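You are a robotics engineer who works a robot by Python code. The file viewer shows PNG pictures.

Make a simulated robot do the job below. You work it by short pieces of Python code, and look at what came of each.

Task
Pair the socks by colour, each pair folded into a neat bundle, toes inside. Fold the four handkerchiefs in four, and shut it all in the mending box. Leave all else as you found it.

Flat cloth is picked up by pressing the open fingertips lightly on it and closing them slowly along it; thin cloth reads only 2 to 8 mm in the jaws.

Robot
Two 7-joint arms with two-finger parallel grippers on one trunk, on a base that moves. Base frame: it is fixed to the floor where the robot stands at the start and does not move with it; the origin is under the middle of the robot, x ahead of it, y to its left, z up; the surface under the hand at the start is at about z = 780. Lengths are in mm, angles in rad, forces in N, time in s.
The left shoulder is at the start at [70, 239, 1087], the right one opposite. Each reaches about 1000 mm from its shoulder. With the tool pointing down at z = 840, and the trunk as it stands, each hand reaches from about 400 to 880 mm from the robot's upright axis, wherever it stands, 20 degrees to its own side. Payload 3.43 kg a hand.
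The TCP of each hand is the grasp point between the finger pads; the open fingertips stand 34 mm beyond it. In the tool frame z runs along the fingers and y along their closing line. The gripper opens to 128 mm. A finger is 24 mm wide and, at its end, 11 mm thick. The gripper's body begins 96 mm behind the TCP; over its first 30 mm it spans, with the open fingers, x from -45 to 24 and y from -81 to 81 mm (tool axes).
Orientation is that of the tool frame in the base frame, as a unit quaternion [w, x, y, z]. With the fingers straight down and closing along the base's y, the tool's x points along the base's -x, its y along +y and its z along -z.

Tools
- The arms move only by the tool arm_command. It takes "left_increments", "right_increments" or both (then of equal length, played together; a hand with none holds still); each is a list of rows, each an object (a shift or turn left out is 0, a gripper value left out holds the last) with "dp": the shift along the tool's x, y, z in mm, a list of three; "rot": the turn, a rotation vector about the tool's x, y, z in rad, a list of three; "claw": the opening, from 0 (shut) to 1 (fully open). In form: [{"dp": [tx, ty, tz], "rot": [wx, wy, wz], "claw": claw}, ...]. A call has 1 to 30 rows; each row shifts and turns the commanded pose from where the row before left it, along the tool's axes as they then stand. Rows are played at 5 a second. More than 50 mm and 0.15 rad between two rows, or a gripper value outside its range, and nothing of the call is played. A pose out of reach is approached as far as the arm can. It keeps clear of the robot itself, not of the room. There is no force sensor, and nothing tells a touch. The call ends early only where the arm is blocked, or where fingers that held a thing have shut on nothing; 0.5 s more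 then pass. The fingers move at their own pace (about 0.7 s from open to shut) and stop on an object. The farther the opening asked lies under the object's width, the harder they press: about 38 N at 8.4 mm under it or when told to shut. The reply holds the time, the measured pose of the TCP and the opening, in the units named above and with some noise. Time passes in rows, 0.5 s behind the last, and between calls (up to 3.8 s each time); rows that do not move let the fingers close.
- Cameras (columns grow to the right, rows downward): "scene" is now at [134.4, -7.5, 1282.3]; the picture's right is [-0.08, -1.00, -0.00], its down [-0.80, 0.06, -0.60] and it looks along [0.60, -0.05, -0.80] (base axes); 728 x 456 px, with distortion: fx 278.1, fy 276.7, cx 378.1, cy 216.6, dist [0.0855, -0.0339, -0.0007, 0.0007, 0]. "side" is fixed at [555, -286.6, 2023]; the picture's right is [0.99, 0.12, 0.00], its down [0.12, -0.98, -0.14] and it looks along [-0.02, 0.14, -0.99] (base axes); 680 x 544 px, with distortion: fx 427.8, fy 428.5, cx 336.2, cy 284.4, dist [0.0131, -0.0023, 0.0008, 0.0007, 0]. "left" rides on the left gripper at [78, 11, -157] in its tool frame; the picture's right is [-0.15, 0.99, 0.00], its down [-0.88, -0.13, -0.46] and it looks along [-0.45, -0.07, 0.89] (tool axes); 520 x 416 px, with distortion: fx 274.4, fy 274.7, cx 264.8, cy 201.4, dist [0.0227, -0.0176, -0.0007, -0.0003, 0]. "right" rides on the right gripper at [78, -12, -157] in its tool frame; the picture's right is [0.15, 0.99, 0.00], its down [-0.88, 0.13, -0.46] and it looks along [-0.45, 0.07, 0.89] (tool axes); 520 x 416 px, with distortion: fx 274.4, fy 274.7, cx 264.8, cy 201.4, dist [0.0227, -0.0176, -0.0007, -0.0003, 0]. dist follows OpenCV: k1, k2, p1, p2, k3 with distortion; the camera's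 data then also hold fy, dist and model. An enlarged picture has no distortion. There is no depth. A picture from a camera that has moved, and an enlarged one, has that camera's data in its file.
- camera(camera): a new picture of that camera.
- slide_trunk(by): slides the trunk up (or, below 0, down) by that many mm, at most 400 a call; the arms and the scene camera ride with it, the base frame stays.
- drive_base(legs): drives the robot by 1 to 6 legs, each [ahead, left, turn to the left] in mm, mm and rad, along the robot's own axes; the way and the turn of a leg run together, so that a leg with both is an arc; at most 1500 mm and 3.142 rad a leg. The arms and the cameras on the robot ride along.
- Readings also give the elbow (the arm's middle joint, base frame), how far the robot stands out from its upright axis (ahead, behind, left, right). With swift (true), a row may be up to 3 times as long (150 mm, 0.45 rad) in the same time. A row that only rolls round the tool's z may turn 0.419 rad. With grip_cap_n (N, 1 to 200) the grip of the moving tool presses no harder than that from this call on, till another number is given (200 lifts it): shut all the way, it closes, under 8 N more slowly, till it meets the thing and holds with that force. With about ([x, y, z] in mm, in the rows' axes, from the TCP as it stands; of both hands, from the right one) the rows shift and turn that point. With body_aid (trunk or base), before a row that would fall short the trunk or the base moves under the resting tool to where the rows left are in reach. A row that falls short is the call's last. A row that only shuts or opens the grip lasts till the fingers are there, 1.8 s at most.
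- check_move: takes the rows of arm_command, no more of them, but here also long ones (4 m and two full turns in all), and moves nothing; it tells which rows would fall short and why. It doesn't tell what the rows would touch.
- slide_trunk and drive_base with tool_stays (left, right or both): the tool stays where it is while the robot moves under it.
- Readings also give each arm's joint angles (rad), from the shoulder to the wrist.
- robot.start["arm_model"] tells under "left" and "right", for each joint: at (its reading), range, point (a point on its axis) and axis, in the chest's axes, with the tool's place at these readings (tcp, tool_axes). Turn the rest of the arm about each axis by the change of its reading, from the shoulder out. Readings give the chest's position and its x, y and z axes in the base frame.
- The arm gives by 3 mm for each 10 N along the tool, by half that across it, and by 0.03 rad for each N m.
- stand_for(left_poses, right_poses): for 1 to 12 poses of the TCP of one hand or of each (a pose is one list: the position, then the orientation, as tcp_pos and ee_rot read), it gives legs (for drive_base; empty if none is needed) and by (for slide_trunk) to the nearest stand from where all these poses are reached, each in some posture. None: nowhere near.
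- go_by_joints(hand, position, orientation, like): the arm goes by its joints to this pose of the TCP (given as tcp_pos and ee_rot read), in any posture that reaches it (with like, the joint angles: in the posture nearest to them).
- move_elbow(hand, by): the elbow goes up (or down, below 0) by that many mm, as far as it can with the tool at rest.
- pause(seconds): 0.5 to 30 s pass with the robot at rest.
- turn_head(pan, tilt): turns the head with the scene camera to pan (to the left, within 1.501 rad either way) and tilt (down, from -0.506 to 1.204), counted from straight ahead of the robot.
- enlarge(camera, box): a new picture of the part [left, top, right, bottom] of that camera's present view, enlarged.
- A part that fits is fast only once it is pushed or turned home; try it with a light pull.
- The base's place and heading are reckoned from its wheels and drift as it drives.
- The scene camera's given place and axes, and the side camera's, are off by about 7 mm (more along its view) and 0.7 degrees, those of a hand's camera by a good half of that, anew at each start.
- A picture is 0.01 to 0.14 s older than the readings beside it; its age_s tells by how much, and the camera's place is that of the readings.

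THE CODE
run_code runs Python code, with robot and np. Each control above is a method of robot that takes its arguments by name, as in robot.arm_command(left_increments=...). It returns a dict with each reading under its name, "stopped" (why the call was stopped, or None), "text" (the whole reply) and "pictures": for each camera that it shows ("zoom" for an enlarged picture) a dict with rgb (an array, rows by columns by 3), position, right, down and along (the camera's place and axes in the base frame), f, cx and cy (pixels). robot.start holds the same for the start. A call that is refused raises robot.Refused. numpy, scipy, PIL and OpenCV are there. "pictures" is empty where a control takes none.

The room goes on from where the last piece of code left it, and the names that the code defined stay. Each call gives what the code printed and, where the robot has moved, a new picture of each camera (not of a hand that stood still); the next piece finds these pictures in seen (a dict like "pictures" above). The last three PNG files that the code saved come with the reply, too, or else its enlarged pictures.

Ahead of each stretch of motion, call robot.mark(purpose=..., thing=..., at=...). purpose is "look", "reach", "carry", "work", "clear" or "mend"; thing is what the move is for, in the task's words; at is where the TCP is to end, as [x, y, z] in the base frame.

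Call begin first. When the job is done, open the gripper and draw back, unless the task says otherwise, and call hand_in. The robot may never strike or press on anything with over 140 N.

Request:
begin()

```text
The code runs in /workdir/runs/start0.
clock: 0.0
left_tcp_pos: [586.1, 136.6, 943.4]
left_ee_rot: [-0.001, 0.0, 1.0, 0.0]
left_grip_width: 128.0
left_joint angles: [1.751, 0.572, -1.566, 1.805, -1.401, 1.634, -1.902]
left_elbow: [442.0, 444.0, 1155.0]
right_tcp_pos: [584.4, -360.6, 975.9]
right_ee_rot: [0.0, 0.0, 1.0, 0.001]
right_grip_width: 128.0
right_joint angles: [1.874, 0.979, -1.651, 1.773, -1.374, 1.7, -2.34]
right_elbow: [325.0, -577.0, 1164.0]
trunk travel left (down, up): [-567.0, 373.0]
robot x, y, heading: [-1.6, 2.1, -0.004]
stands out: [640.0, 300.0, 510.0, 650.0]
chest position: [4.6, -0.9, 1086.7]
chest axes: [[1.0, 0.0, -0.0042], [0.0, 1.0, 0.0008], [0.0042, -0.0008, 1.0]]
head pan, tilt: [-0.08, 0.923]
at 0 s; pictures: scene, right, left, side
```

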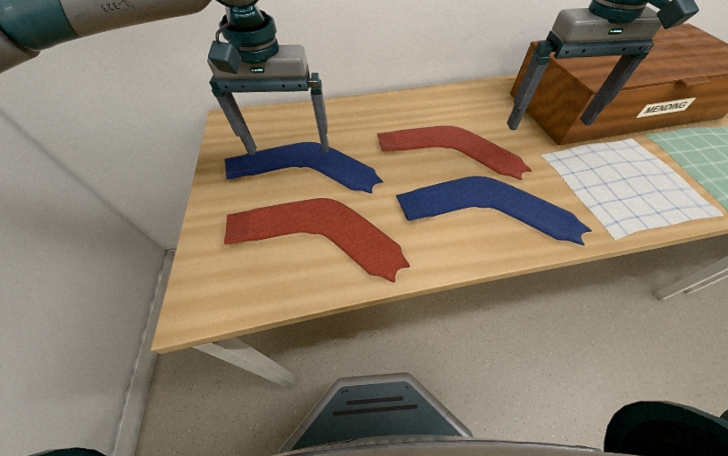

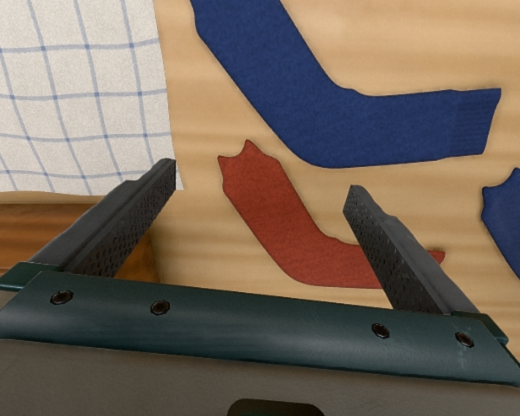

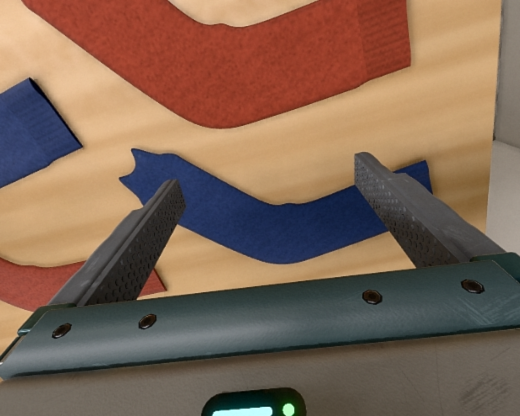

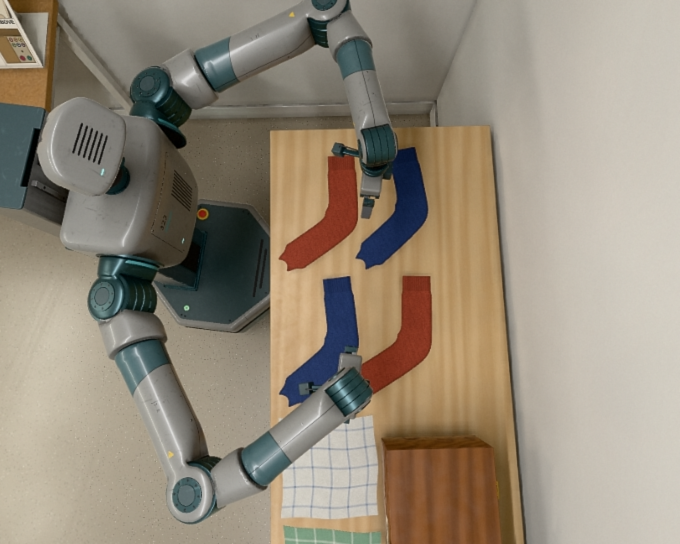

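```python
import json
for k,v in robot.start.items():
    if k=='pictures':
        for c,p in v.items():
            print(c,{kk:(vv if kk!='rgb' else vv.shape) for kk,vv in p.items()})
    else:
        print(k,v)
r=robot.enlarge(camera='side',box=[250,100,550,420])
r=robot.enlarge(camera='side',box=[250,380,550,544])
r=robot.enlarge(camera='scene',box=[480,0,728,260])
```

```text
stopped None
text clock: 0.0
left_tcp_pos: [586.1, 136.6, 943.4]
left_ee_rot: [-0.001, 0.0, 1.0, 0.0]
left_grip_width: 128.0
left_joint angles: [1.751, 0.572, -1.566, 1.805, -1.401, 1.634, -1.902]
left_elbow: [442.0, 444.0, 1155.0]
right_tcp_pos: [584.4, -360.6, 975.9]
right_ee_rot: [0.0, 0.0, 1.0, 0.001]
right_grip_width: 128.0
right_joint angles: [1.874, 0.979, -1.651, 1.773, -1.374, 1.7, -2.34]
right_elbow: [325.0, -577.0, 1164.0]
trunk travel left (down, up): [-567.0, 373.0]
robot x, y, heading: [-1.6, 2.1, -0.004]
stands out: [640.0, 300.0, 510.0, 650.0]
chest position: [4.6, -0.9, 1086.7]
chest axes: [[1.0, 0.0, -0.0042], [0.0, 1.0, 0.0008], [0.0042, -0.0008, 1.0]]
head pan, tilt: [-0.08, 0.923]
clock 0.0
left_tcp_pos [586.1, 136.6, 943.4]
left_ee_rot [-0.001, 0.0, 1.0, 0.0]
left_grip_width 128.0
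left_joint angles [1.751, 0.572, -1.566, 1.805, -1.401, 1.634, -1.902]
left_elbow [442.0, 444.0, 1155.0]
right_tcp_pos [584.4, -360.6, 975.9]
right_ee_rot [0.0, 0.0, 1.0, 0.001]
right_grip_width 128.0
right_joint angles [1.874, 0.979, -1.651, 1.773, -1.374, 1.7, -2.34]
right_elbow [325.0, -577.0, 1164.0]
trunk travel left (down, up) [-567.0, 373.0]
robot x, y, heading [-1.6, 2.1, -0.004]
stands out [640.0, 300.0, 510.0, 650.0]
chest position [4.6, -0.9, 1086.7]
chest axes [[1.0, 0.0, -0.0042], [0.0, 1.0, 0.0008], [0.0042, -0.0008, 1.0]]
head pan, tilt [-0.08, 0.923]
scene {'position': array([ 134.4,   -7.5, 1282.3]), 'right': array([-8.080e-02, -9.967e-01, -4.000e-04]), 'down': array([-0.7973,  0.0649, -0.6001]), 'along': array([ 0.5981, -0.0482, -0.7999]), 'f': 278.1, 'cx': 378.1, 'cy': 216.6, 'fy': 276.7, 'dist': array([ 0.0855, -0.0339, -0.0007,  0.0007,  0.    ]), 'model': 'radial', 'age_s': 0.088, 'rgb': (456, 728, 3)}
right {'position': array([ 507.5, -371.5, 1132.7]), 'right': array([-1.456e-01,  9.893e-01,  7.000e-04]), 'down': array([0.8802, 0.1292, 0.4567]), 'along': array([ 0.4518,  0.0671, -0.8896]), 'f': 274.4, 'cx': 264.8, 'cy': 201.4, 'fy': 274.7, 'dist': array([ 0.0227, -0.0176, -0.0007, -0.0003,  0.    ]), 'model': 'radial', 'age_s': 0.09, 'rgb': (416, 520, 3)}
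left {'position': array([ 508.2,  147.5, 1099.1]), 'right': array([ 1.465e-01,  9.892e-01, -5.000e-04]), 'down': array([ 0.8807, -0.1302,  0.4556]), 'along': array([ 0.4505, -0.0671, -0.8902]), 'f': 274.4, 'cx': 264.8, 'cy': 201.4, 'fy': 274.7, 'dist': array([ 0.0227, -0.0176, -0.0007, -0.0003,  0.    ]), 'model': 'radial', 'age_s': 0.098, 'rgb': (416, 520, 3)}
side {'position': array([ 555. , -286.6, 2023. ]), 'right': array([0.9926, 0.1218, 0.    ]), 'down': array([ 0.1205, -0.9823, -0.1435]), 'along': array([-0.0175,  0.1425, -0.9896]), 'f': 427.8, 'cx': 336.2, 'cy': 284.4, 'fy': 428.5, 'dist': array([ 0.0131, -0.0023,  0.0008,  0.0007,  0.    ]), 'model': 'radial', 'age_s': 0.111, 'rgb': (544, 680, 3)}
arm_model {'left': {'at': [1.75057, 0.57264, -1.56521, 1.80554, -1.4022, 1.63398, -1.90223], 'range': [[-1.15192, 2.96706], [-0.40143, 2.56563], [-2.56563, 2.56563], [0.03491, 2.51327], [-2.86234, 2.86234], [-2.00713, 2.00713], [-3.00197, 3.00197]], 'point': [[65.4, 164.1, 0.5], [65.4, 240.3, 0.5], [171.6, 310.0, 20.2], [436.7, 445.1, 69.6], [502.0, 354.3, 82.4], [576.4, 138.4, 97.7], [576.8, 138.3, 42.7]], 'axis': [[0.0, -1.0, 0.0008], [-0.183, 0.0008, 0.9831], [-0.8262, -0.542, -0.1533], [0.1859, -0.0054, -0.9826], [-0.325, 0.9434, -0.0667], [0.9453, 0.3261, 0.0063], [-0.0071, 0.0013, 1.0]], 'slides': [False, False, False, False, False, False, False], 'tcp': [578.0, 138.1, -138.3], 'tool_axes': [[-1.0, -0.0008, -0.0071], [-0.0008, 1.0, -0.0013], [0.0071, -0.0013, -1.0]]}, 'right': {'at': [1.87396, 0.97861, -1.65178, 1.77325, -1.37288, 1.7003, -2.34084], 'range': [[-1.15192, 2.96706], [-0.40143, 2.56563], [-2.56563, 2.56563], [0.03491, 2.51327], [-2.86234, 2.86234], [-2.00713, 2.00713], [-3.00197, 3.00197]], 'point': [[65.4, -162.4, 0.8], [65.4, -238.6, 0.8], [133.8,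 -345.2, 22.6], [319.9, -575.8, 79.1], [416.4, -522.0, 100.2], [574.2, -359.1, 131.1], [574.6, -359.1, 76.1]], 'axis': [[0.0, -1.0, 0.0008], [0.3025, -0.0007, -0.9531], [0.5321, -0.8296, 0.1695], [-0.2375, 0.046, 0.9703], [0.6892, 0.7119, 0.1349], [-0.7179, 0.6961, -0.0059], [0.0083, 0.0, -1.0]], 'slides': [False, False, False, False, False, False, False], 'tcp': [576.1, -359.0, -104.9], 'tool_axes': [[-1.0, -0.0001, -0.0083], [-0.0001, 1.0, 0.0], [0.0083, 0.0, -1.0]]}}
at 0 s; pictures: 002_zoom.png, 003_zoom.png, 004_zoom.png
```

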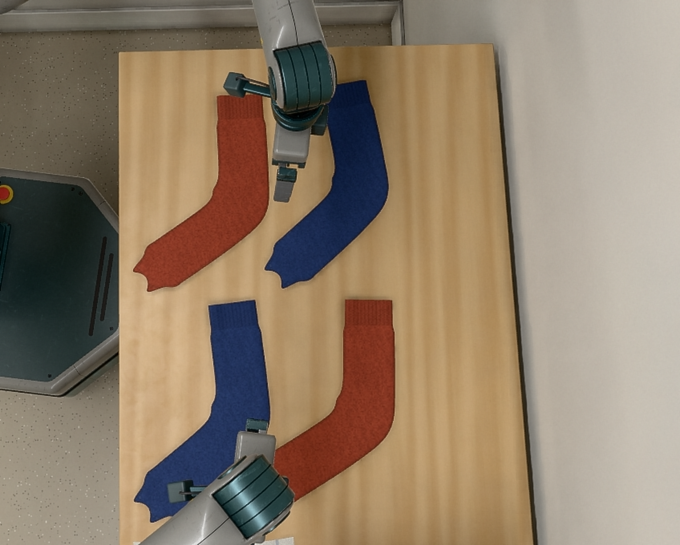

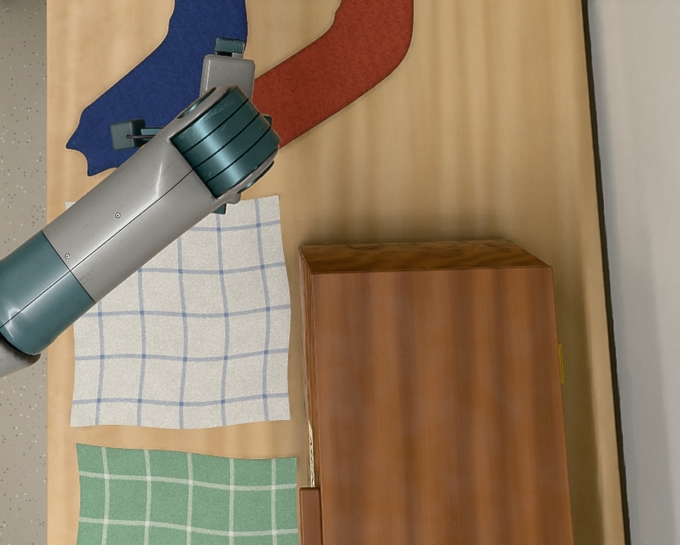

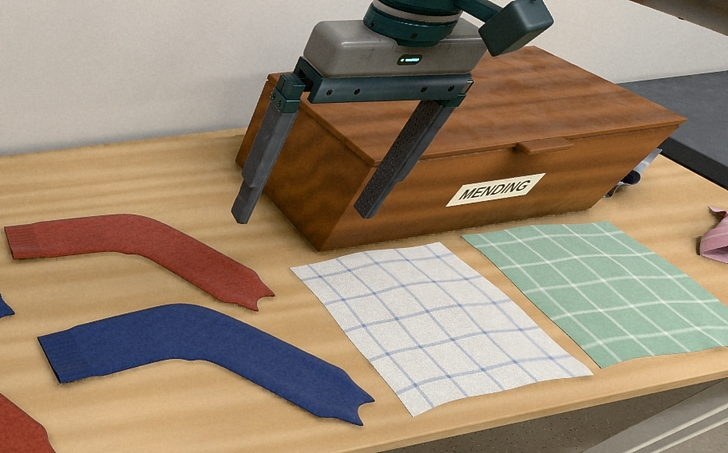

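```python
robot.mark(purpose="look", thing="the handkerchiefs and the mending box", at=[584,-361,976])
r=robot.turn_head(pan=-0.95, tilt=0.6)
print(r['text'])
S1=r['pictures'] if r['pictures'] else None
print(S1.keys() if S1 else None)
```

```text
clock: 1.6
left_tcp_pos: [586.3, 136.9, 943.5]
left_ee_rot: [-0.001, 0.0, 1.0, 0.001]
left_grip_width: 128.0
left_joint angles: [1.751, 0.572, -1.566, 1.805, -1.401, 1.635, -1.904]
left_elbow: [442.0, 444.0, 1155.0]
right_tcp_pos: [584.6, -360.3, 975.7]
right_ee_rot: [-0.001, 0.0, 1.0, 0.001]
right_grip_width: 128.0
right_joint angles: [1.873, 0.977, -1.651, 1.772, -1.372, 1.7, -2.34]
right_elbow: [325.0, -577.0, 1164.0]
trunk travel left (down, up): [-567.0, 373.0]
robot x, y, heading: [-1.6, 2.1, -0.004]
stands out: [640.0, 300.0, 510.0, 650.0]
chest position: [4.6, -0.9, 1086.7]
chest axes: [[1.0, 0.0, -0.0042], [0.0, 1.0, 0.0008], [0.0042, -0.0008, 1.0]]
head pan, tilt: [-0.951, 0.602]
None
at 2 s; pictures: scene, side
```

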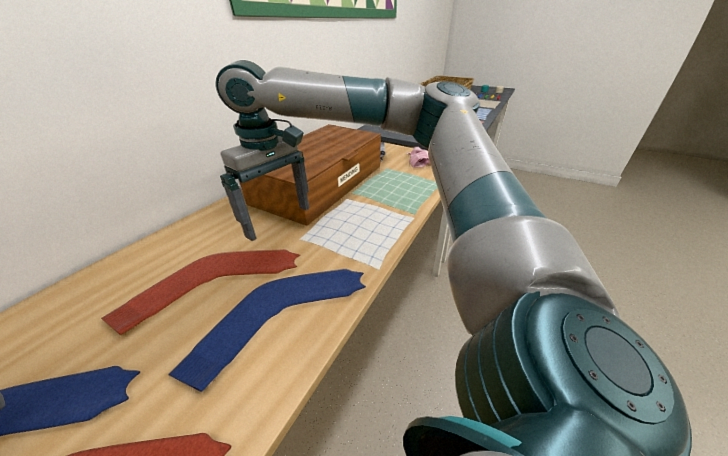

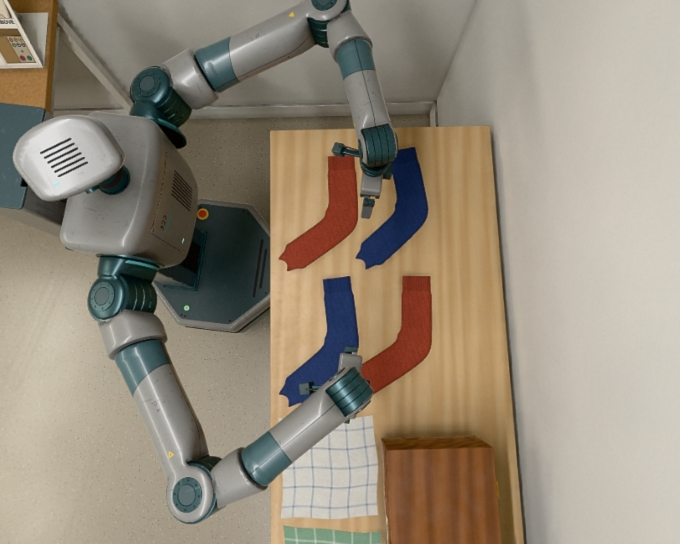

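```python
r=robot.enlarge(camera='scene',box=[340,110,470,200])
r=robot.enlarge(camera='scene',box=[230,100,470,280])
r=robot.enlarge(camera='scene',box=[400,50,540,150])
print({k:v for k,v in r['pictures']['zoom'].items() if k!='rgb'})
print({k:v for k,v in seen['scene'].items() if k!='rgb'})
```

```text
{'position': array([ 110.8,  -78.5, 1310.6]), 'right': array([-0.8138, -0.5812,  0.003 ]), 'down': array([-0.3323,  0.4611, -0.8228]), 'along': array([ 0.4768, -0.6706, -0.5683]), 'f': 1286.1, 'cx': -49.3, 'cy': 753.9, 'age_s': 0.104}
{'position': array([ 110.8,  -78.5, 1310.6]), 'right': array([-0.8138, -0.5812,  0.003 ]), 'down': array([-0.3323,  0.4611, -0.8228]), 'along': array([ 0.4768, -0.6706, -0.5683]), 'f': 278.1, 'cx': 378.1, 'cy': 216.6, 'fy': 276.7, 'dist': array([ 0.0855, -0.0339, -0.0007,  0.0007,  0.    ]), 'model': 'radial', 'age_s': 0.104}
at 2 s; pictures: 007_zoom.png, 008_zoom.png, 009_zoom.png
```

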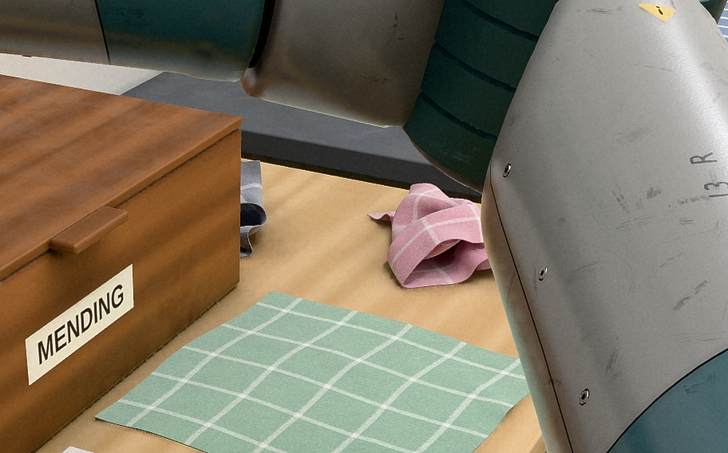

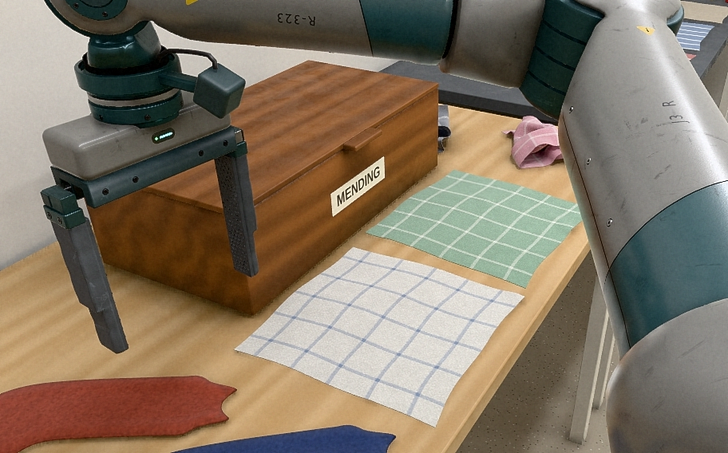

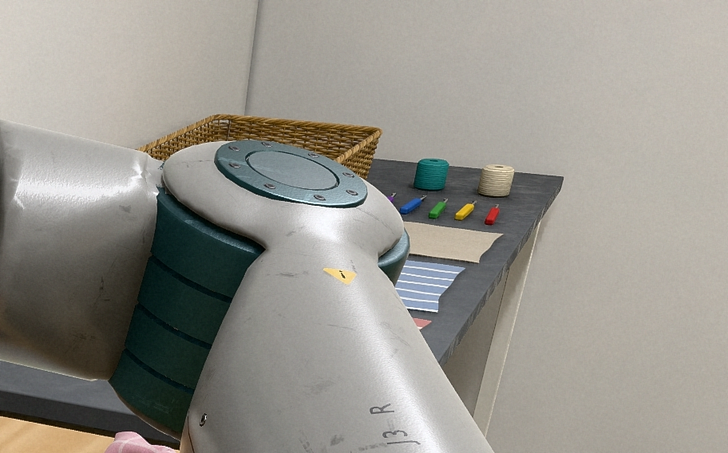

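```python
import cv2, numpy as np
from PIL import Image, ImageDraw
from scipy.spatial.transform import Rotation as Rot
np.set_printoptions(precision=1, suppress=True, linewidth=160)
def camK(p):
    K=np.array([[p['f'],0,p['cx']],[0,p.get('fy',p['f']),p['cy']],[0,0,1.]])
    d=np.array(p['dist'],float) if 'dist' in p else np.zeros(5)
    R=np.array([p['right'],p['down'],p['along']],float)
    return K,d,R,np.array(p['position'],float)
def ray(p,uv):
    K,d,R,c=camK(p)
    n=cv2.undistortPointsIter(np.array(uv,float).reshape(-1,1,2),K,d,None,None,(3,100,1e-9)).reshape(-1,2)
    v=np.c_[n,np.ones(len(n))]@R
    return c,v/np.linalg.norm(v,axis=1)[:,None]
def onz(p,uv,z=780.):
    c,v=ray(p,uv)
    t=(z-c[2])/v[:,2]
    out=c+v*t[:,None]
    return out if np.ndim(uv)>1 else out[0]
def proj(p,P):
    K,d,R,c=camK(p)
    Q=(np.atleast_2d(P)-c)@R.T
    x=Q[:,0]/Q[:,2]; y=Q[:,1]/Q[:,2]; r2=x*x+y*y
    k=1+d[0]*r2+d[1]*r2**2+d[4]*r2**3
    xd=x*k+2*d[2]*x*y+d[3]*(r2+2*x*x); yd=y*k+d[2]*(r2+2*y*y)+2*d[3]*x*y
    uv=np.c_[K[0,0]*xd+K[0,2],K[1,1]*yd+K[1,2]]
    bad=(Q[:,2]<=1)|((r2>2.9)&(abs(d[0])>0))
    uv[bad]=-1e4
    return uv if np.ndim(P)>1 else uv[0]
def tri(obs):
    A=np.zeros((3,3));b=np.zeros(3);L=[]
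    for p,uv in obs:
        c,v=ray(p,[uv]);v=v[0];M=np.eye(3)-np.outer(v,v);A+=M;b+=M@c;L.append((M,c))
    X=np.linalg.solve(A,b)
    return X,[round(float(np.linalg.norm(M@(X-c))),1) for M,c in L]
def topview(p,xr,yr,z=780.,s=1.5,grid=50,name=None,pts=None):
    # picture: up = +x, left = +y
    xs=np.arange(xr[1],xr[0],-1/s); ys=np.arange(yr[1],yr[0],-1/s)
    Y,X=np.meshgrid(ys,xs)
    uv=proj(p,np.c_[X.ravel(),Y.ravel(),np.full(X.size,z)]).astype(np.float32)
    im=cv2.remap(p['rgb'],uv[:,0].reshape(X.shape),uv[:,1].reshape(X.shape),cv2.INTER_CUBIC)
    raw=im.copy()
    if grid:
        ov=im.copy()
        for x in range(int(np.ceil(xr[0]/grid))*grid,int(xr[1])+1,grid):
            r_=int(round((xr[1]-x)*s)); cv2.line(ov,(0,r_),(im.shape[1],r_),(0,255,255),1)
        for y in range(int(np.ceil(yr[0]/grid))*grid,int(yr[1])+1,grid):
            c_=int(round((yr[1]-y)*s)); cv2.line(ov,(c_,0),(c_,im.shape[0]),(0,255,255),1)
        im=cv2.addWeighted(ov,0.35,im,0.65,0)
        for x in range(int(np.ceil(xr[0]/grid))*grid,int(xr[1])+1,grid):
            r_=int(round((xr[1]-x)*s)); cv2.putText(im,str(x),(2,r_-2),0,0.4,(0,0,0),1,cv2.LINE_AA)
        for y in range(int(np.ceil(yr[0]/grid))*grid,int(yr[1])+1,grid):
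            c_=int(round((yr[1]-y)*s)); cv2.putText(im,str(y),(c_+2,12),0,0.4,(0,0,0),1,cv2.LINE_AA)
    if pts is not None:
        for q in pts:
            cv2.circle(im,(int(round((yr[1]-q[1])*s)),int(round((xr[1]-q[0])*s))),3,(255,0,255),-1)
    if name: Image.fromarray(im).save(name)
    return raw
P0=robot.start['pictures']
topview(P0['side'],(250,1050),(-1150,400),s=0.9,name='a.png')
topview(P0['scene'],(250,1050),(-1150,400),s=0.9,name='b.png')
topview(seen['scene'],(250,1250),(-1700,0),s=0.8,grid=100,name='c.png')
```

```text
at 2 s; pictures: a.png, b.png, c.png
```

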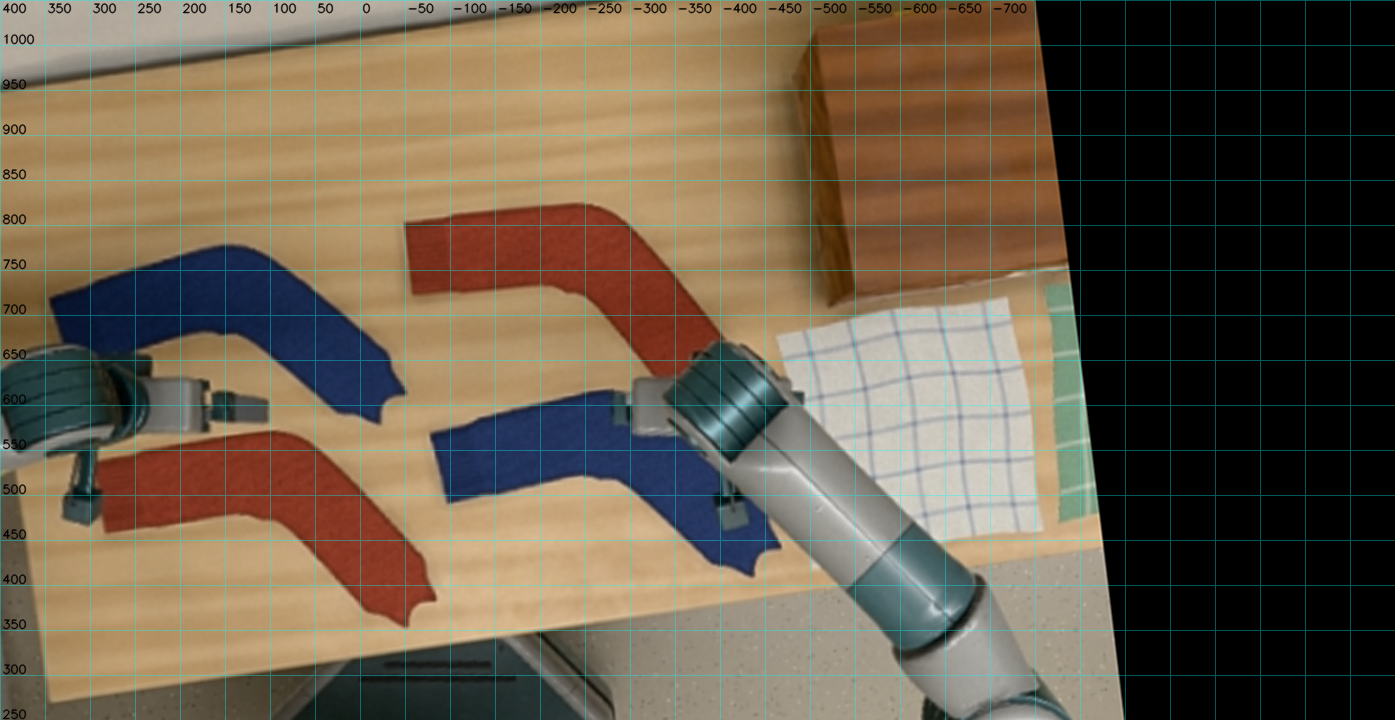

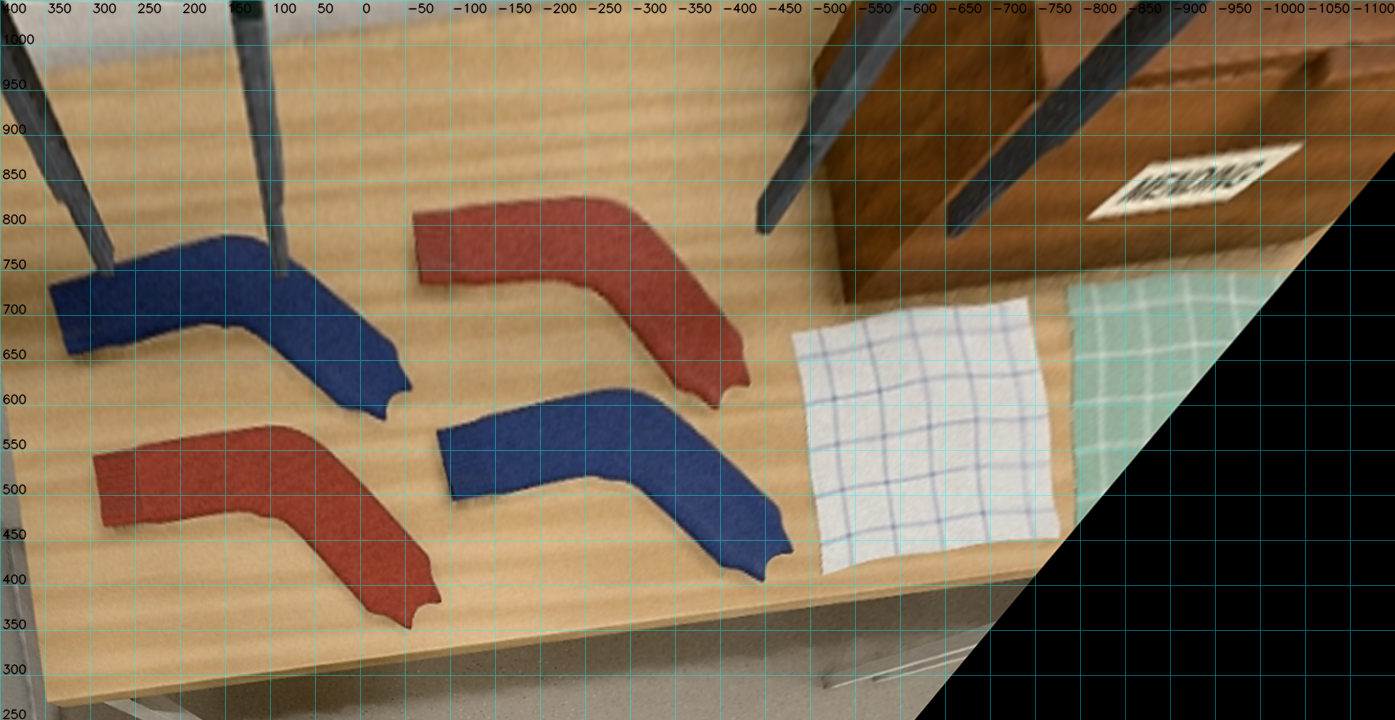

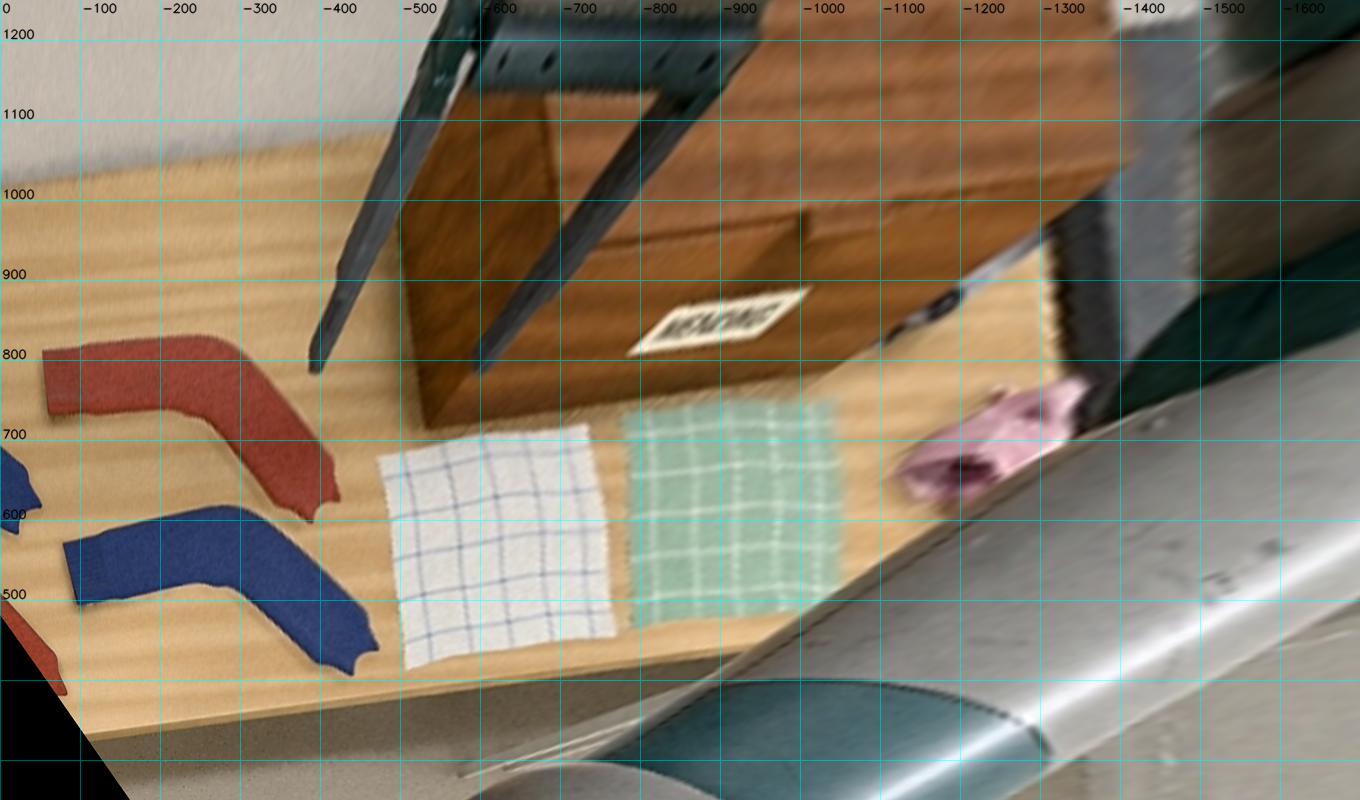

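```python
import os
rl=robot.camera(camera='left')['pictures']['left']; rr=robot.camera(camera='right')['pictures']['right']
a=robot.enlarge(camera='left',box=[0,50,200,210])['pictures']['zoom']
b=robot.enlarge(camera='right',box=[360,60,520,188])['pictures']['zoom']
c=robot.enlarge(camera='scene',box=[90,290,270,410])['pictures']['zoom']
ZL,ZR,ZS=a,b,c
```

```text
at 2 s; pictures: 012_zoom.png, 013_zoom.png, 014_zoom.png
```

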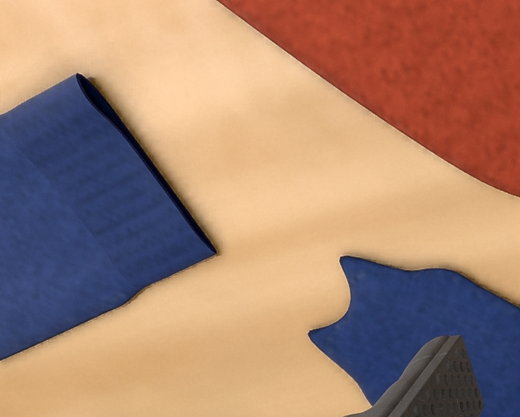

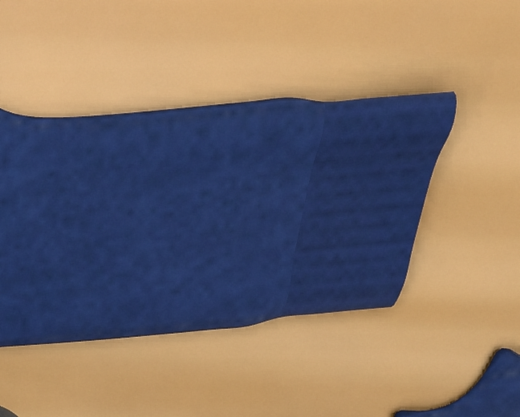

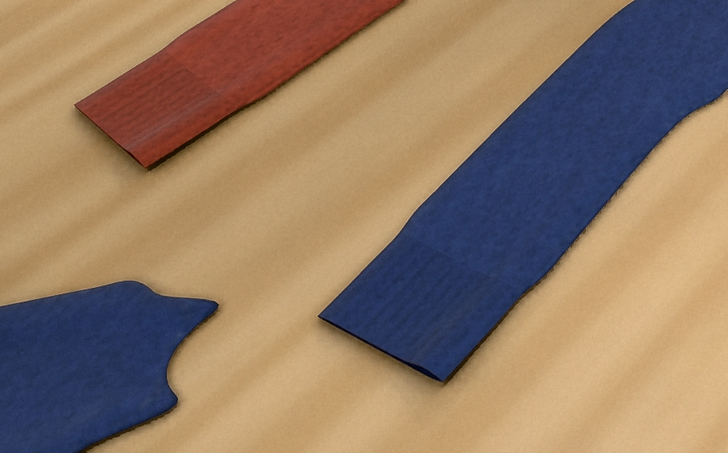

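```python
print(tri([(ZL,(217,254)),(ZR,(396,305)),(ZS,(319,317))]))
print(tri([(ZL,(79,74)),(ZR,(455,93)),(ZS,(445,381))]))
print(tri([(ZL,(342,257)),(ZR,(504,349)),(ZS,(177,401))]))
print(tri([(ZL,(309,333)),(ZR,(393,414)),(ZS,(218,303))]))
for nm,p,uv in [('L',ZL,(217,254)),('R',ZR,(396,305)),('S',ZS,(319,317))]: print(nm,onz(p,uv,783))
for nm,p,uv in [('L',ZL,(342,257)),('R',ZR,(504,349)),('S',ZS,(177,401))]: print(nm,onz(p,uv,783))
B1=robot.enlarge(camera='scene',box=[230,100,400,230])['pictures']['zoom']
B2=robot.enlarge(camera='side',box=[365,415,526,544])['pictures']['zoom']
topview(rl,(300,900),(-250,400),z=783,s=1.3,name='a.png')
topview(rr,(300,900),(-750,0),z=783,s=1.3,name='b.png')
Image.fromarray(np.hstack([cv2.resize(B1['rgb'],None,fx=544/B1['rgb'].shape[0],fy=544/B1['rgb'].shape[0])[:544],cv2.resize(B2['rgb'],(B2['rgb'].shape[1],544))])).save('c.png')
print(B1['rgb'].shape,B2['rgb'].shape)
```

```text
(array([569.9, -76.1, 783.2]), [2.7, 4.9, 2.6])
(array([491.7, -96. , 785. ]), [2.9, 5.6, 3.2])
(array([580.9, -21.5, 782.9]), [4.0, 4.9, 1.5])
(array([615.1, -51.3, 782.2]), [4.7, 5.0, 0.8])
L [567.2 -75.9 783. ]
R [574.6 -72.9 783. ]
S [567.1 -77.5 783. ]
L [576.8 -20.5 783. ]
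R [585.7 -19.1 783. ]
S [579.5 -22.8 783. ]
(453, 728, 3) (545, 680, 3)
at 2 s; pictures: a.png, b.png, c.png
```

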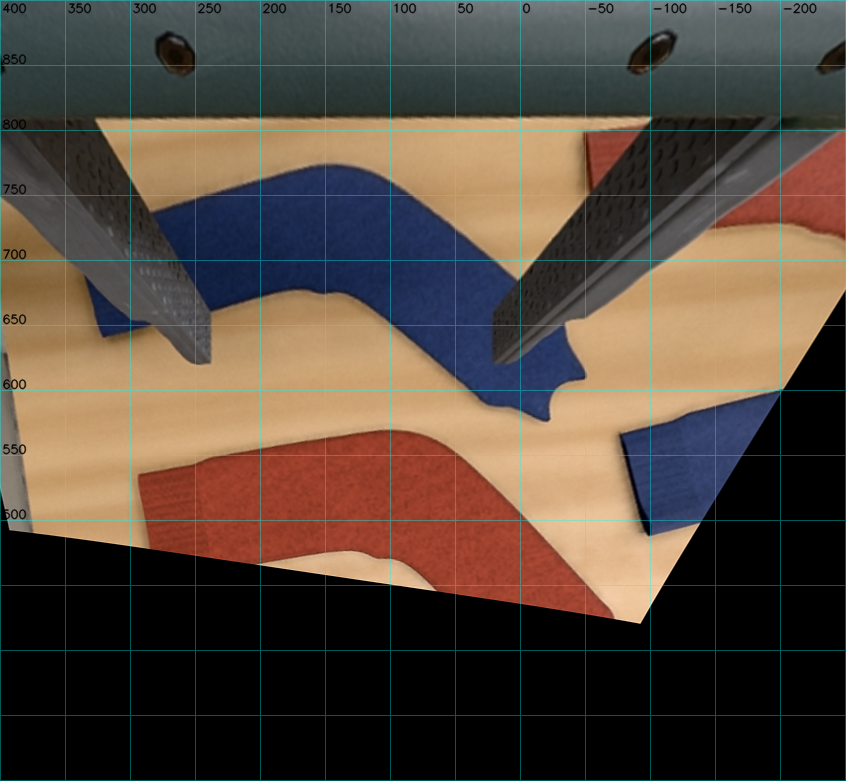

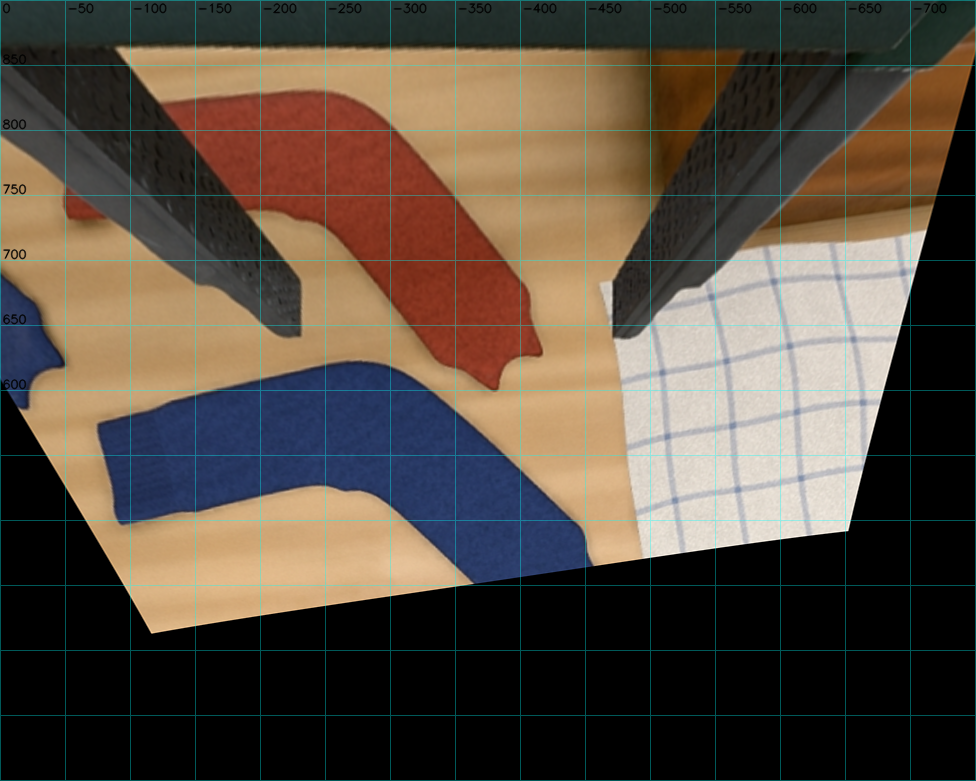

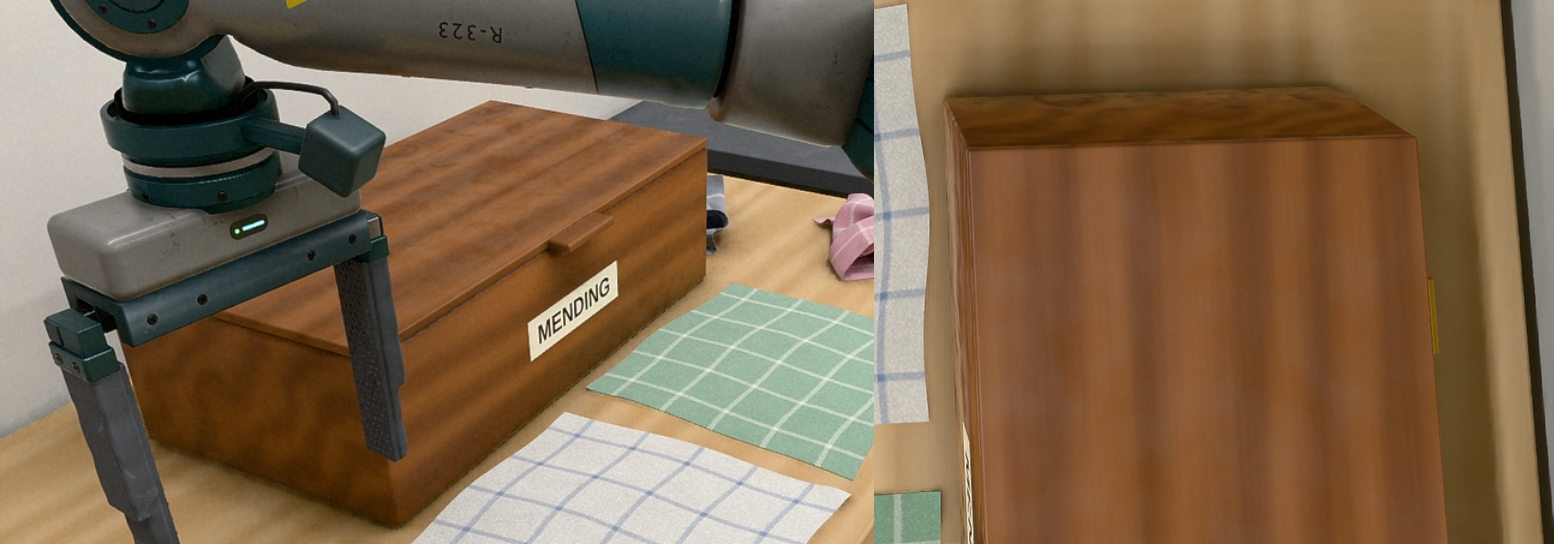

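```python
def qR(q): return Rot.from_quat([q[1],q[2],q[3],q[0]]).as_matrix()
def Rq(R):
    q=Rot.from_matrix(R).as_quat(); return [float(q[3]),float(q[0]),float(q[1]),float(q[2])]
st=robot.camera(camera='left'); print([k for k in st.keys()])
ims=[]
FT={}
for h,boxes in [('left',[[140,160,220,224],[330,135,410,199]]),('right',[[120,140,200,204],[320,165,400,229]])]:
    for j,bx in enumerate(boxes):
        r=robot.enlarge(camera=h,box=bx); z=r['pictures']['zoom']
        FT[h,j]=z
        pos=np.array(robot.start[h+'_tcp_pos']); R=qR(robot.start[h+'_ee_rot'])
        im=z['rgb'].copy()
        sg=-1 if j==0 else 1
        for q in [(12,64*sg,34),(-12,64*sg,34),(12,75*sg,34)]:
            uv=proj(z,pos+R@np.array(q,float)); print(h,j,q,uv)
            cv2.circle(im,(int(uv[0]),int(uv[1])),3,(255,0,255),-1)
        ims.append(im)
Image.fromarray(np.vstack([np.hstack([ims[0][:416],ims[1][:416]]),np.hstack([ims[2][:416],ims[3][:416]])])).save('a.png')
print([i.shape for i in ims])
```

```text
['stopped', 'text', 'taken', 'pictures']
left 0 (12, -64, 34) [242.1 103.3]
left 0 (-12, -64, 34) [300.3 288.2]
left 0 (12, -75, 34) [148.7 116.5]
left 1 (12, 64, 34) [143.8 105. ]
left 1 (-12, 64, 34) [144.5 306.3]
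left 1 (12, 75, 34) [246.4  90.5]
right 0 (12, -64, 34) [369.   59.5]
right 0 (-12, -64, 34) [368.6 261.5]
right 0 (12, -75, 34) [266.4  45.1]
right 1 (12, 64, 34) [205.7  57.7]
right 1 (-12, 64, 34) [147.9 243.5]
right 1 (12, 75, 34) [299.2  70.8]
[(417, 520, 3), (417, 520, 3), (417, 520, 3), (417, 520, 3)]
at 2 s; pictures: a.png
```

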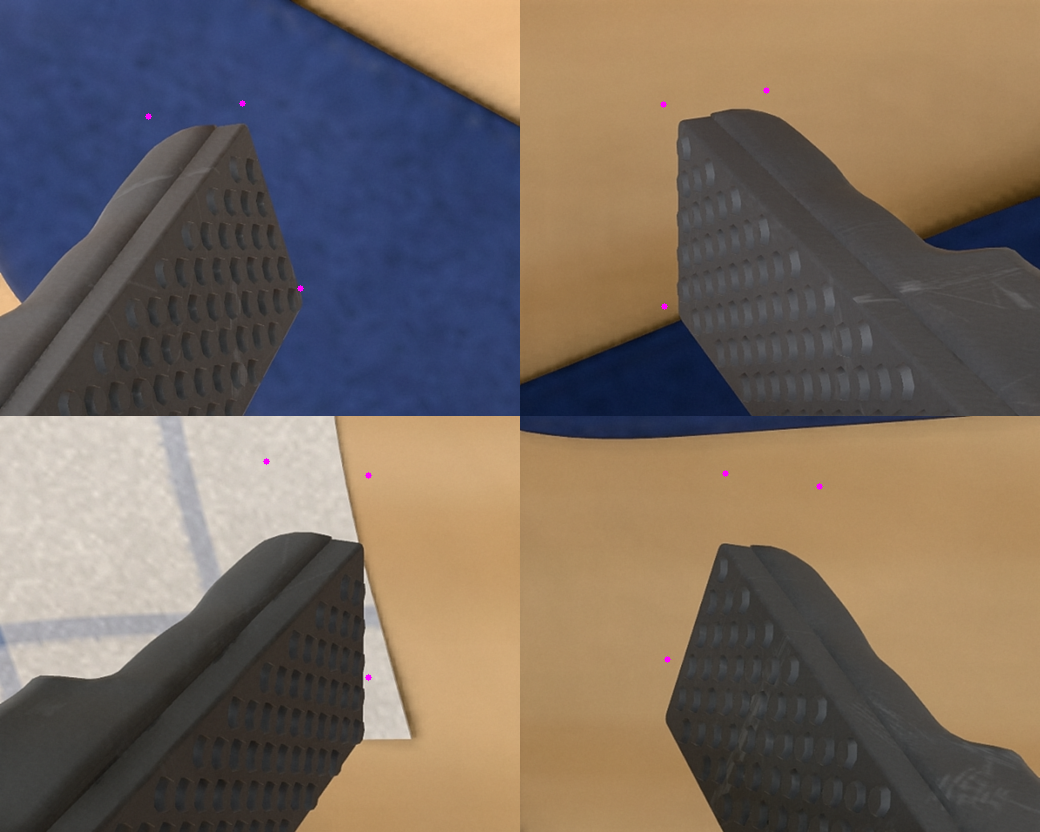

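```python
from scipy.optimize import least_squares
CAL={c:np.zeros(6) for c in ['left','right','scene','side']}
SZ={'scene':(728,456),'side':(680,544),'left':(520,416),'right':(520,416)}
def fix(p,cam,cal=None):
    x=CAL[cam] if cal is None else cal
    q=dict(p); R=np.array([p['right'],p['down'],p['along']],float)
    q['position']=np.array(p['position'],float)+R.T@x[:3]
    R2=Rot.from_rotvec(x[3:]).as_matrix()@R
    q['right'],q['down'],q['along']=R2
    q['raw']=p; q['cam']=cam
    return q
def shot(cam): return fix(robot.camera(camera=cam)['pictures'][cam],cam)
def zoom(cam,box): return fix(robot.enlarge(camera=cam,box=[int(b) for b in box])['pictures']['zoom'],cam)
def zoomat(cam,P,rad,base=None,minw=None):
    base=base or shot(cam); P=np.array(P,float)
    c=np.array([P+[dx*rad,dy*rad,0] for dx in(-1,1) for dy in(-1,1)])
    uv=proj(base,c); W,H=SZ[cam]
    if (uv<-5000).any(): return None
    lo=uv.min(0);hi=uv.max(0); m=(lo+hi)/2
    w=max(hi[0]-lo[0],(hi[1]-lo[1])*W/H,minw or W/6); w=min(w,W); h=w*H/W
    x0=np.clip(m[0]-w/2,0,W-w); y0=np.clip(m[1]-h/2,0,H-h)
    return zoom(cam,[x0,y0,x0+w,y0+h])
def sockmask(im):
    f=im.astype(float)+1; r,g,b=f[...,0],f[...,1],f[...,2]
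    return ((b>1.25*r)&(b>1.15*g))|((r>1.75*g)&(r>60))
feat={'rA_c1':(535,293),'rA_c2':(457,283),'rA_t1':(385,-85),'rA_t2':(353,-52),'bA_c1':(718,343),'bA_c2':(642,320),'bA_t1':(612,-50),'bA_t2':(579,-22),
      'bB_c1':(568,-77),'bB_t1':(441,-466),'bB_t2':(410,-437),'rB_c1':(803,-50),'rB_c2':(725,-57),'rB_t1':(623,-418),'rB_t2':(596,-383)}
bases={c:shot(c) for c in CAL}
tiles=[];FZ={}
for k,(x,y) in feat.items():
    row=[]
    for cam in ['side','scene','left','right']:
        uv=proj(bases[cam],np.array([x,y,783.])); W,H=SZ[cam]
        if not(8<uv[0]<W-8 and 8<uv[1]<H-8): row.append(np.zeros((120,120,3),np.uint8)); continue
        z=zoomat(cam,(x,y,783),35,bases[cam]); FZ[k,cam]=z
        row.append(topview(z,(x-30,x+30),(y-30,y+30),z=783,s=2,grid=0)[:120,:120])
    tiles.append(np.vstack(row))
im=np.hstack(tiles)
for i,k in enumerate(feat): cv2.putText(im,k,(i*120+2,12),0,0.45,(255,255,255),1)
Image.fromarray(im[:,:960]).save('a.png'); Image.fromarray(im[:,960:]).save('b.png')
```

```text
at 2 s; pictures: a.png, b.png
```

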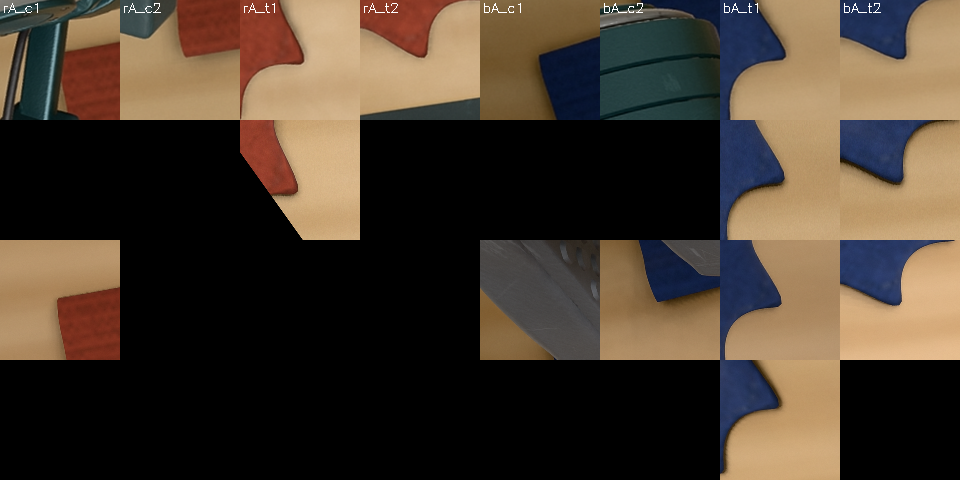

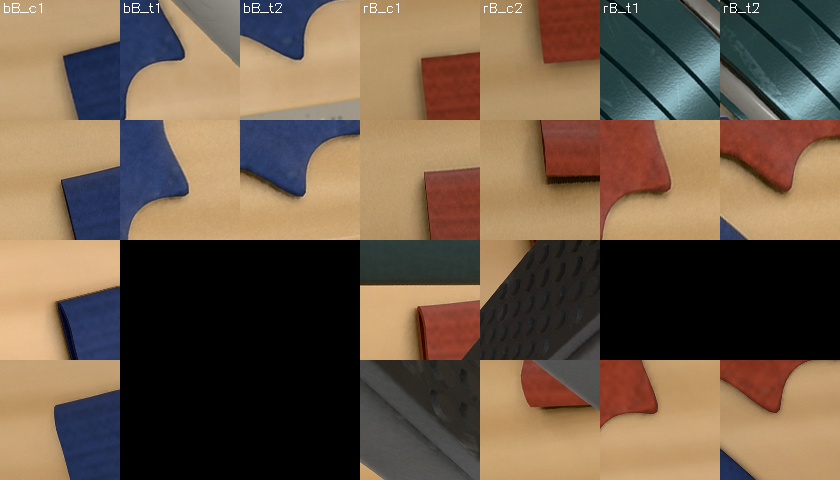

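```python
picks={('rA_t1','side'):(304,63),('rA_t1','scene'):(298,191),
('bA_t1','side'):(786,58),('bA_t1','scene'):(784,181),('bA_t1','left'):(781,304),('bA_t1','right'):(781,406),
('bA_t2','side'):(905,58),('bA_t2','scene'):(902,183),('bA_t2','left'):(901,305),
('bB_c1','side'):(63,56),('bB_c1','scene'):(62,179),('bB_c1','left'):(58,301),('bB_c1','right'):(55,406),
('bB_t1','side'):(185,58),('bB_t1','scene'):(189,192),('bB_t2','side'):(302,59),('bB_t2','scene'):(305,195),
('rB_c1','side'):(421,58),('rB_c1','scene'):(424,172),('rB_c1','left'):(418,306),
('rB_t1','scene'):(671,188),('rB_t1','right'):(657,412),('rB_t2','scene'):(790,191),('rB_t2','right'):(779,412)}
OBS=[]
for (k,cam),(u,v) in picks.items():
    x,y=feat[k]; P=np.array([x+30-(v%120)/2,y+30-(u%120)/2,783.]); z=FZ[k,cam]
    OBS.append((k,cam,z['raw'],proj(z,P)))
FIXOBS=[]
for h,j,uvs in [('left',0,[(246,122),(303,305)]),('left',1,[(159,120),(159,315)]),('right',0,[(364,126),(364,322)]),('right',1,[(201,126),(146,304)])]:
    pos=np.array(robot.start[h+'_tcp_pos']); R=qR(robot.start[h+'_ee_rot']); sg=-1 if j==0 else 1
    for q,uv in zip([(12,64*sg,34),(-12,64*sg,34)],uvs): FIXOBS.append((pos+R@np.array(q,float),h,FT[h,j],np.array(uv,float)))
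names=sorted({o[0] for o in OBS}); cams=list(CAL)
def perp(p,uv,P):
    c,v=ray(p,[uv]); v=v[0]; d=P-c; return d-v*(d@v)
def res(x):
    cal={c:x[6*i:6*i+6] for i,c in enumerate(cams)}; zt=x[24]; pts={n:np.r_[x[25+2*i:27+2*i],zt] for i,n in enumerate(names)}
    r=[]
    for k,cam,p,uv in OBS: r+=list(perp(fix(p,cam,cal[cam]),uv,pts[k])/0.8)
    for P,cam,p,uv in FIXOBS: r+=list(perp(fix(p,cam,cal[cam]),uv,P)/0.7)
    for c in cams:
        s=0.55 if c in('left','right') else 1
        r+=list(cal[c][:3]/(np.array([5,5,8])*s))+list(cal[c][3:]/(0.008*s))
    r.append((zt-783)/3)
    return np.array(r)
x0=np.r_[np.zeros(24),783,np.array([feat[n] for n in names],float).ravel()]
sol=least_squares(res,x0)
for i,c in enumerate(cams): CAL[c]=sol.x[6*i:6*i+6].copy(); print(c,CAL[c][:3],np.degrees(CAL[c][3:]).round(2).tolist())
print(sol.x[24],np.sqrt(np.mean(sol.fun**2)),np.abs(sol.fun).max())
for i,n in enumerate(names): print(n,sol.x[25+2*i:27+2*i])
z=zoom('side',[255,120,455,290]); topview(z,(330,830),(-130,390),z=783,s=2,name='a.png')
z=zoom('scene',[60,230,400,440]); topview(z,(370,870),(-500,20),z=783,s=2,name='b.png')
```

```text
left [-1.  -2.1  1.7] [0.12, -0.01, 0.04]
right [ 0.2 -6.1 -0.2] [-0.32, -0.08, 0.13]
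scene [-3.7  2.1  9.6] [0.16, 0.29, 0.41]
side [-0.4 -0.3  4.8] [-0.06, 0.12, -0.1]
781.050430000888 0.4214145891812022 2.2324641844928816
bA_t1 [609.7 -51.6]
bA_t2 [576.1 -23.1]
bB_c1 [566.8 -76.8]
bB_t1 [ 438.5 -465.9]
bB_t2 [ 406.7 -435.6]
rA_t1 [380.7 -84.9]
rB_c1 [800.1 -49.7]
rB_t1 [ 619.2 -417.1]
rB_t2 [ 591.9 -383.1]
at 2 s; pictures: a.png, b.png
```

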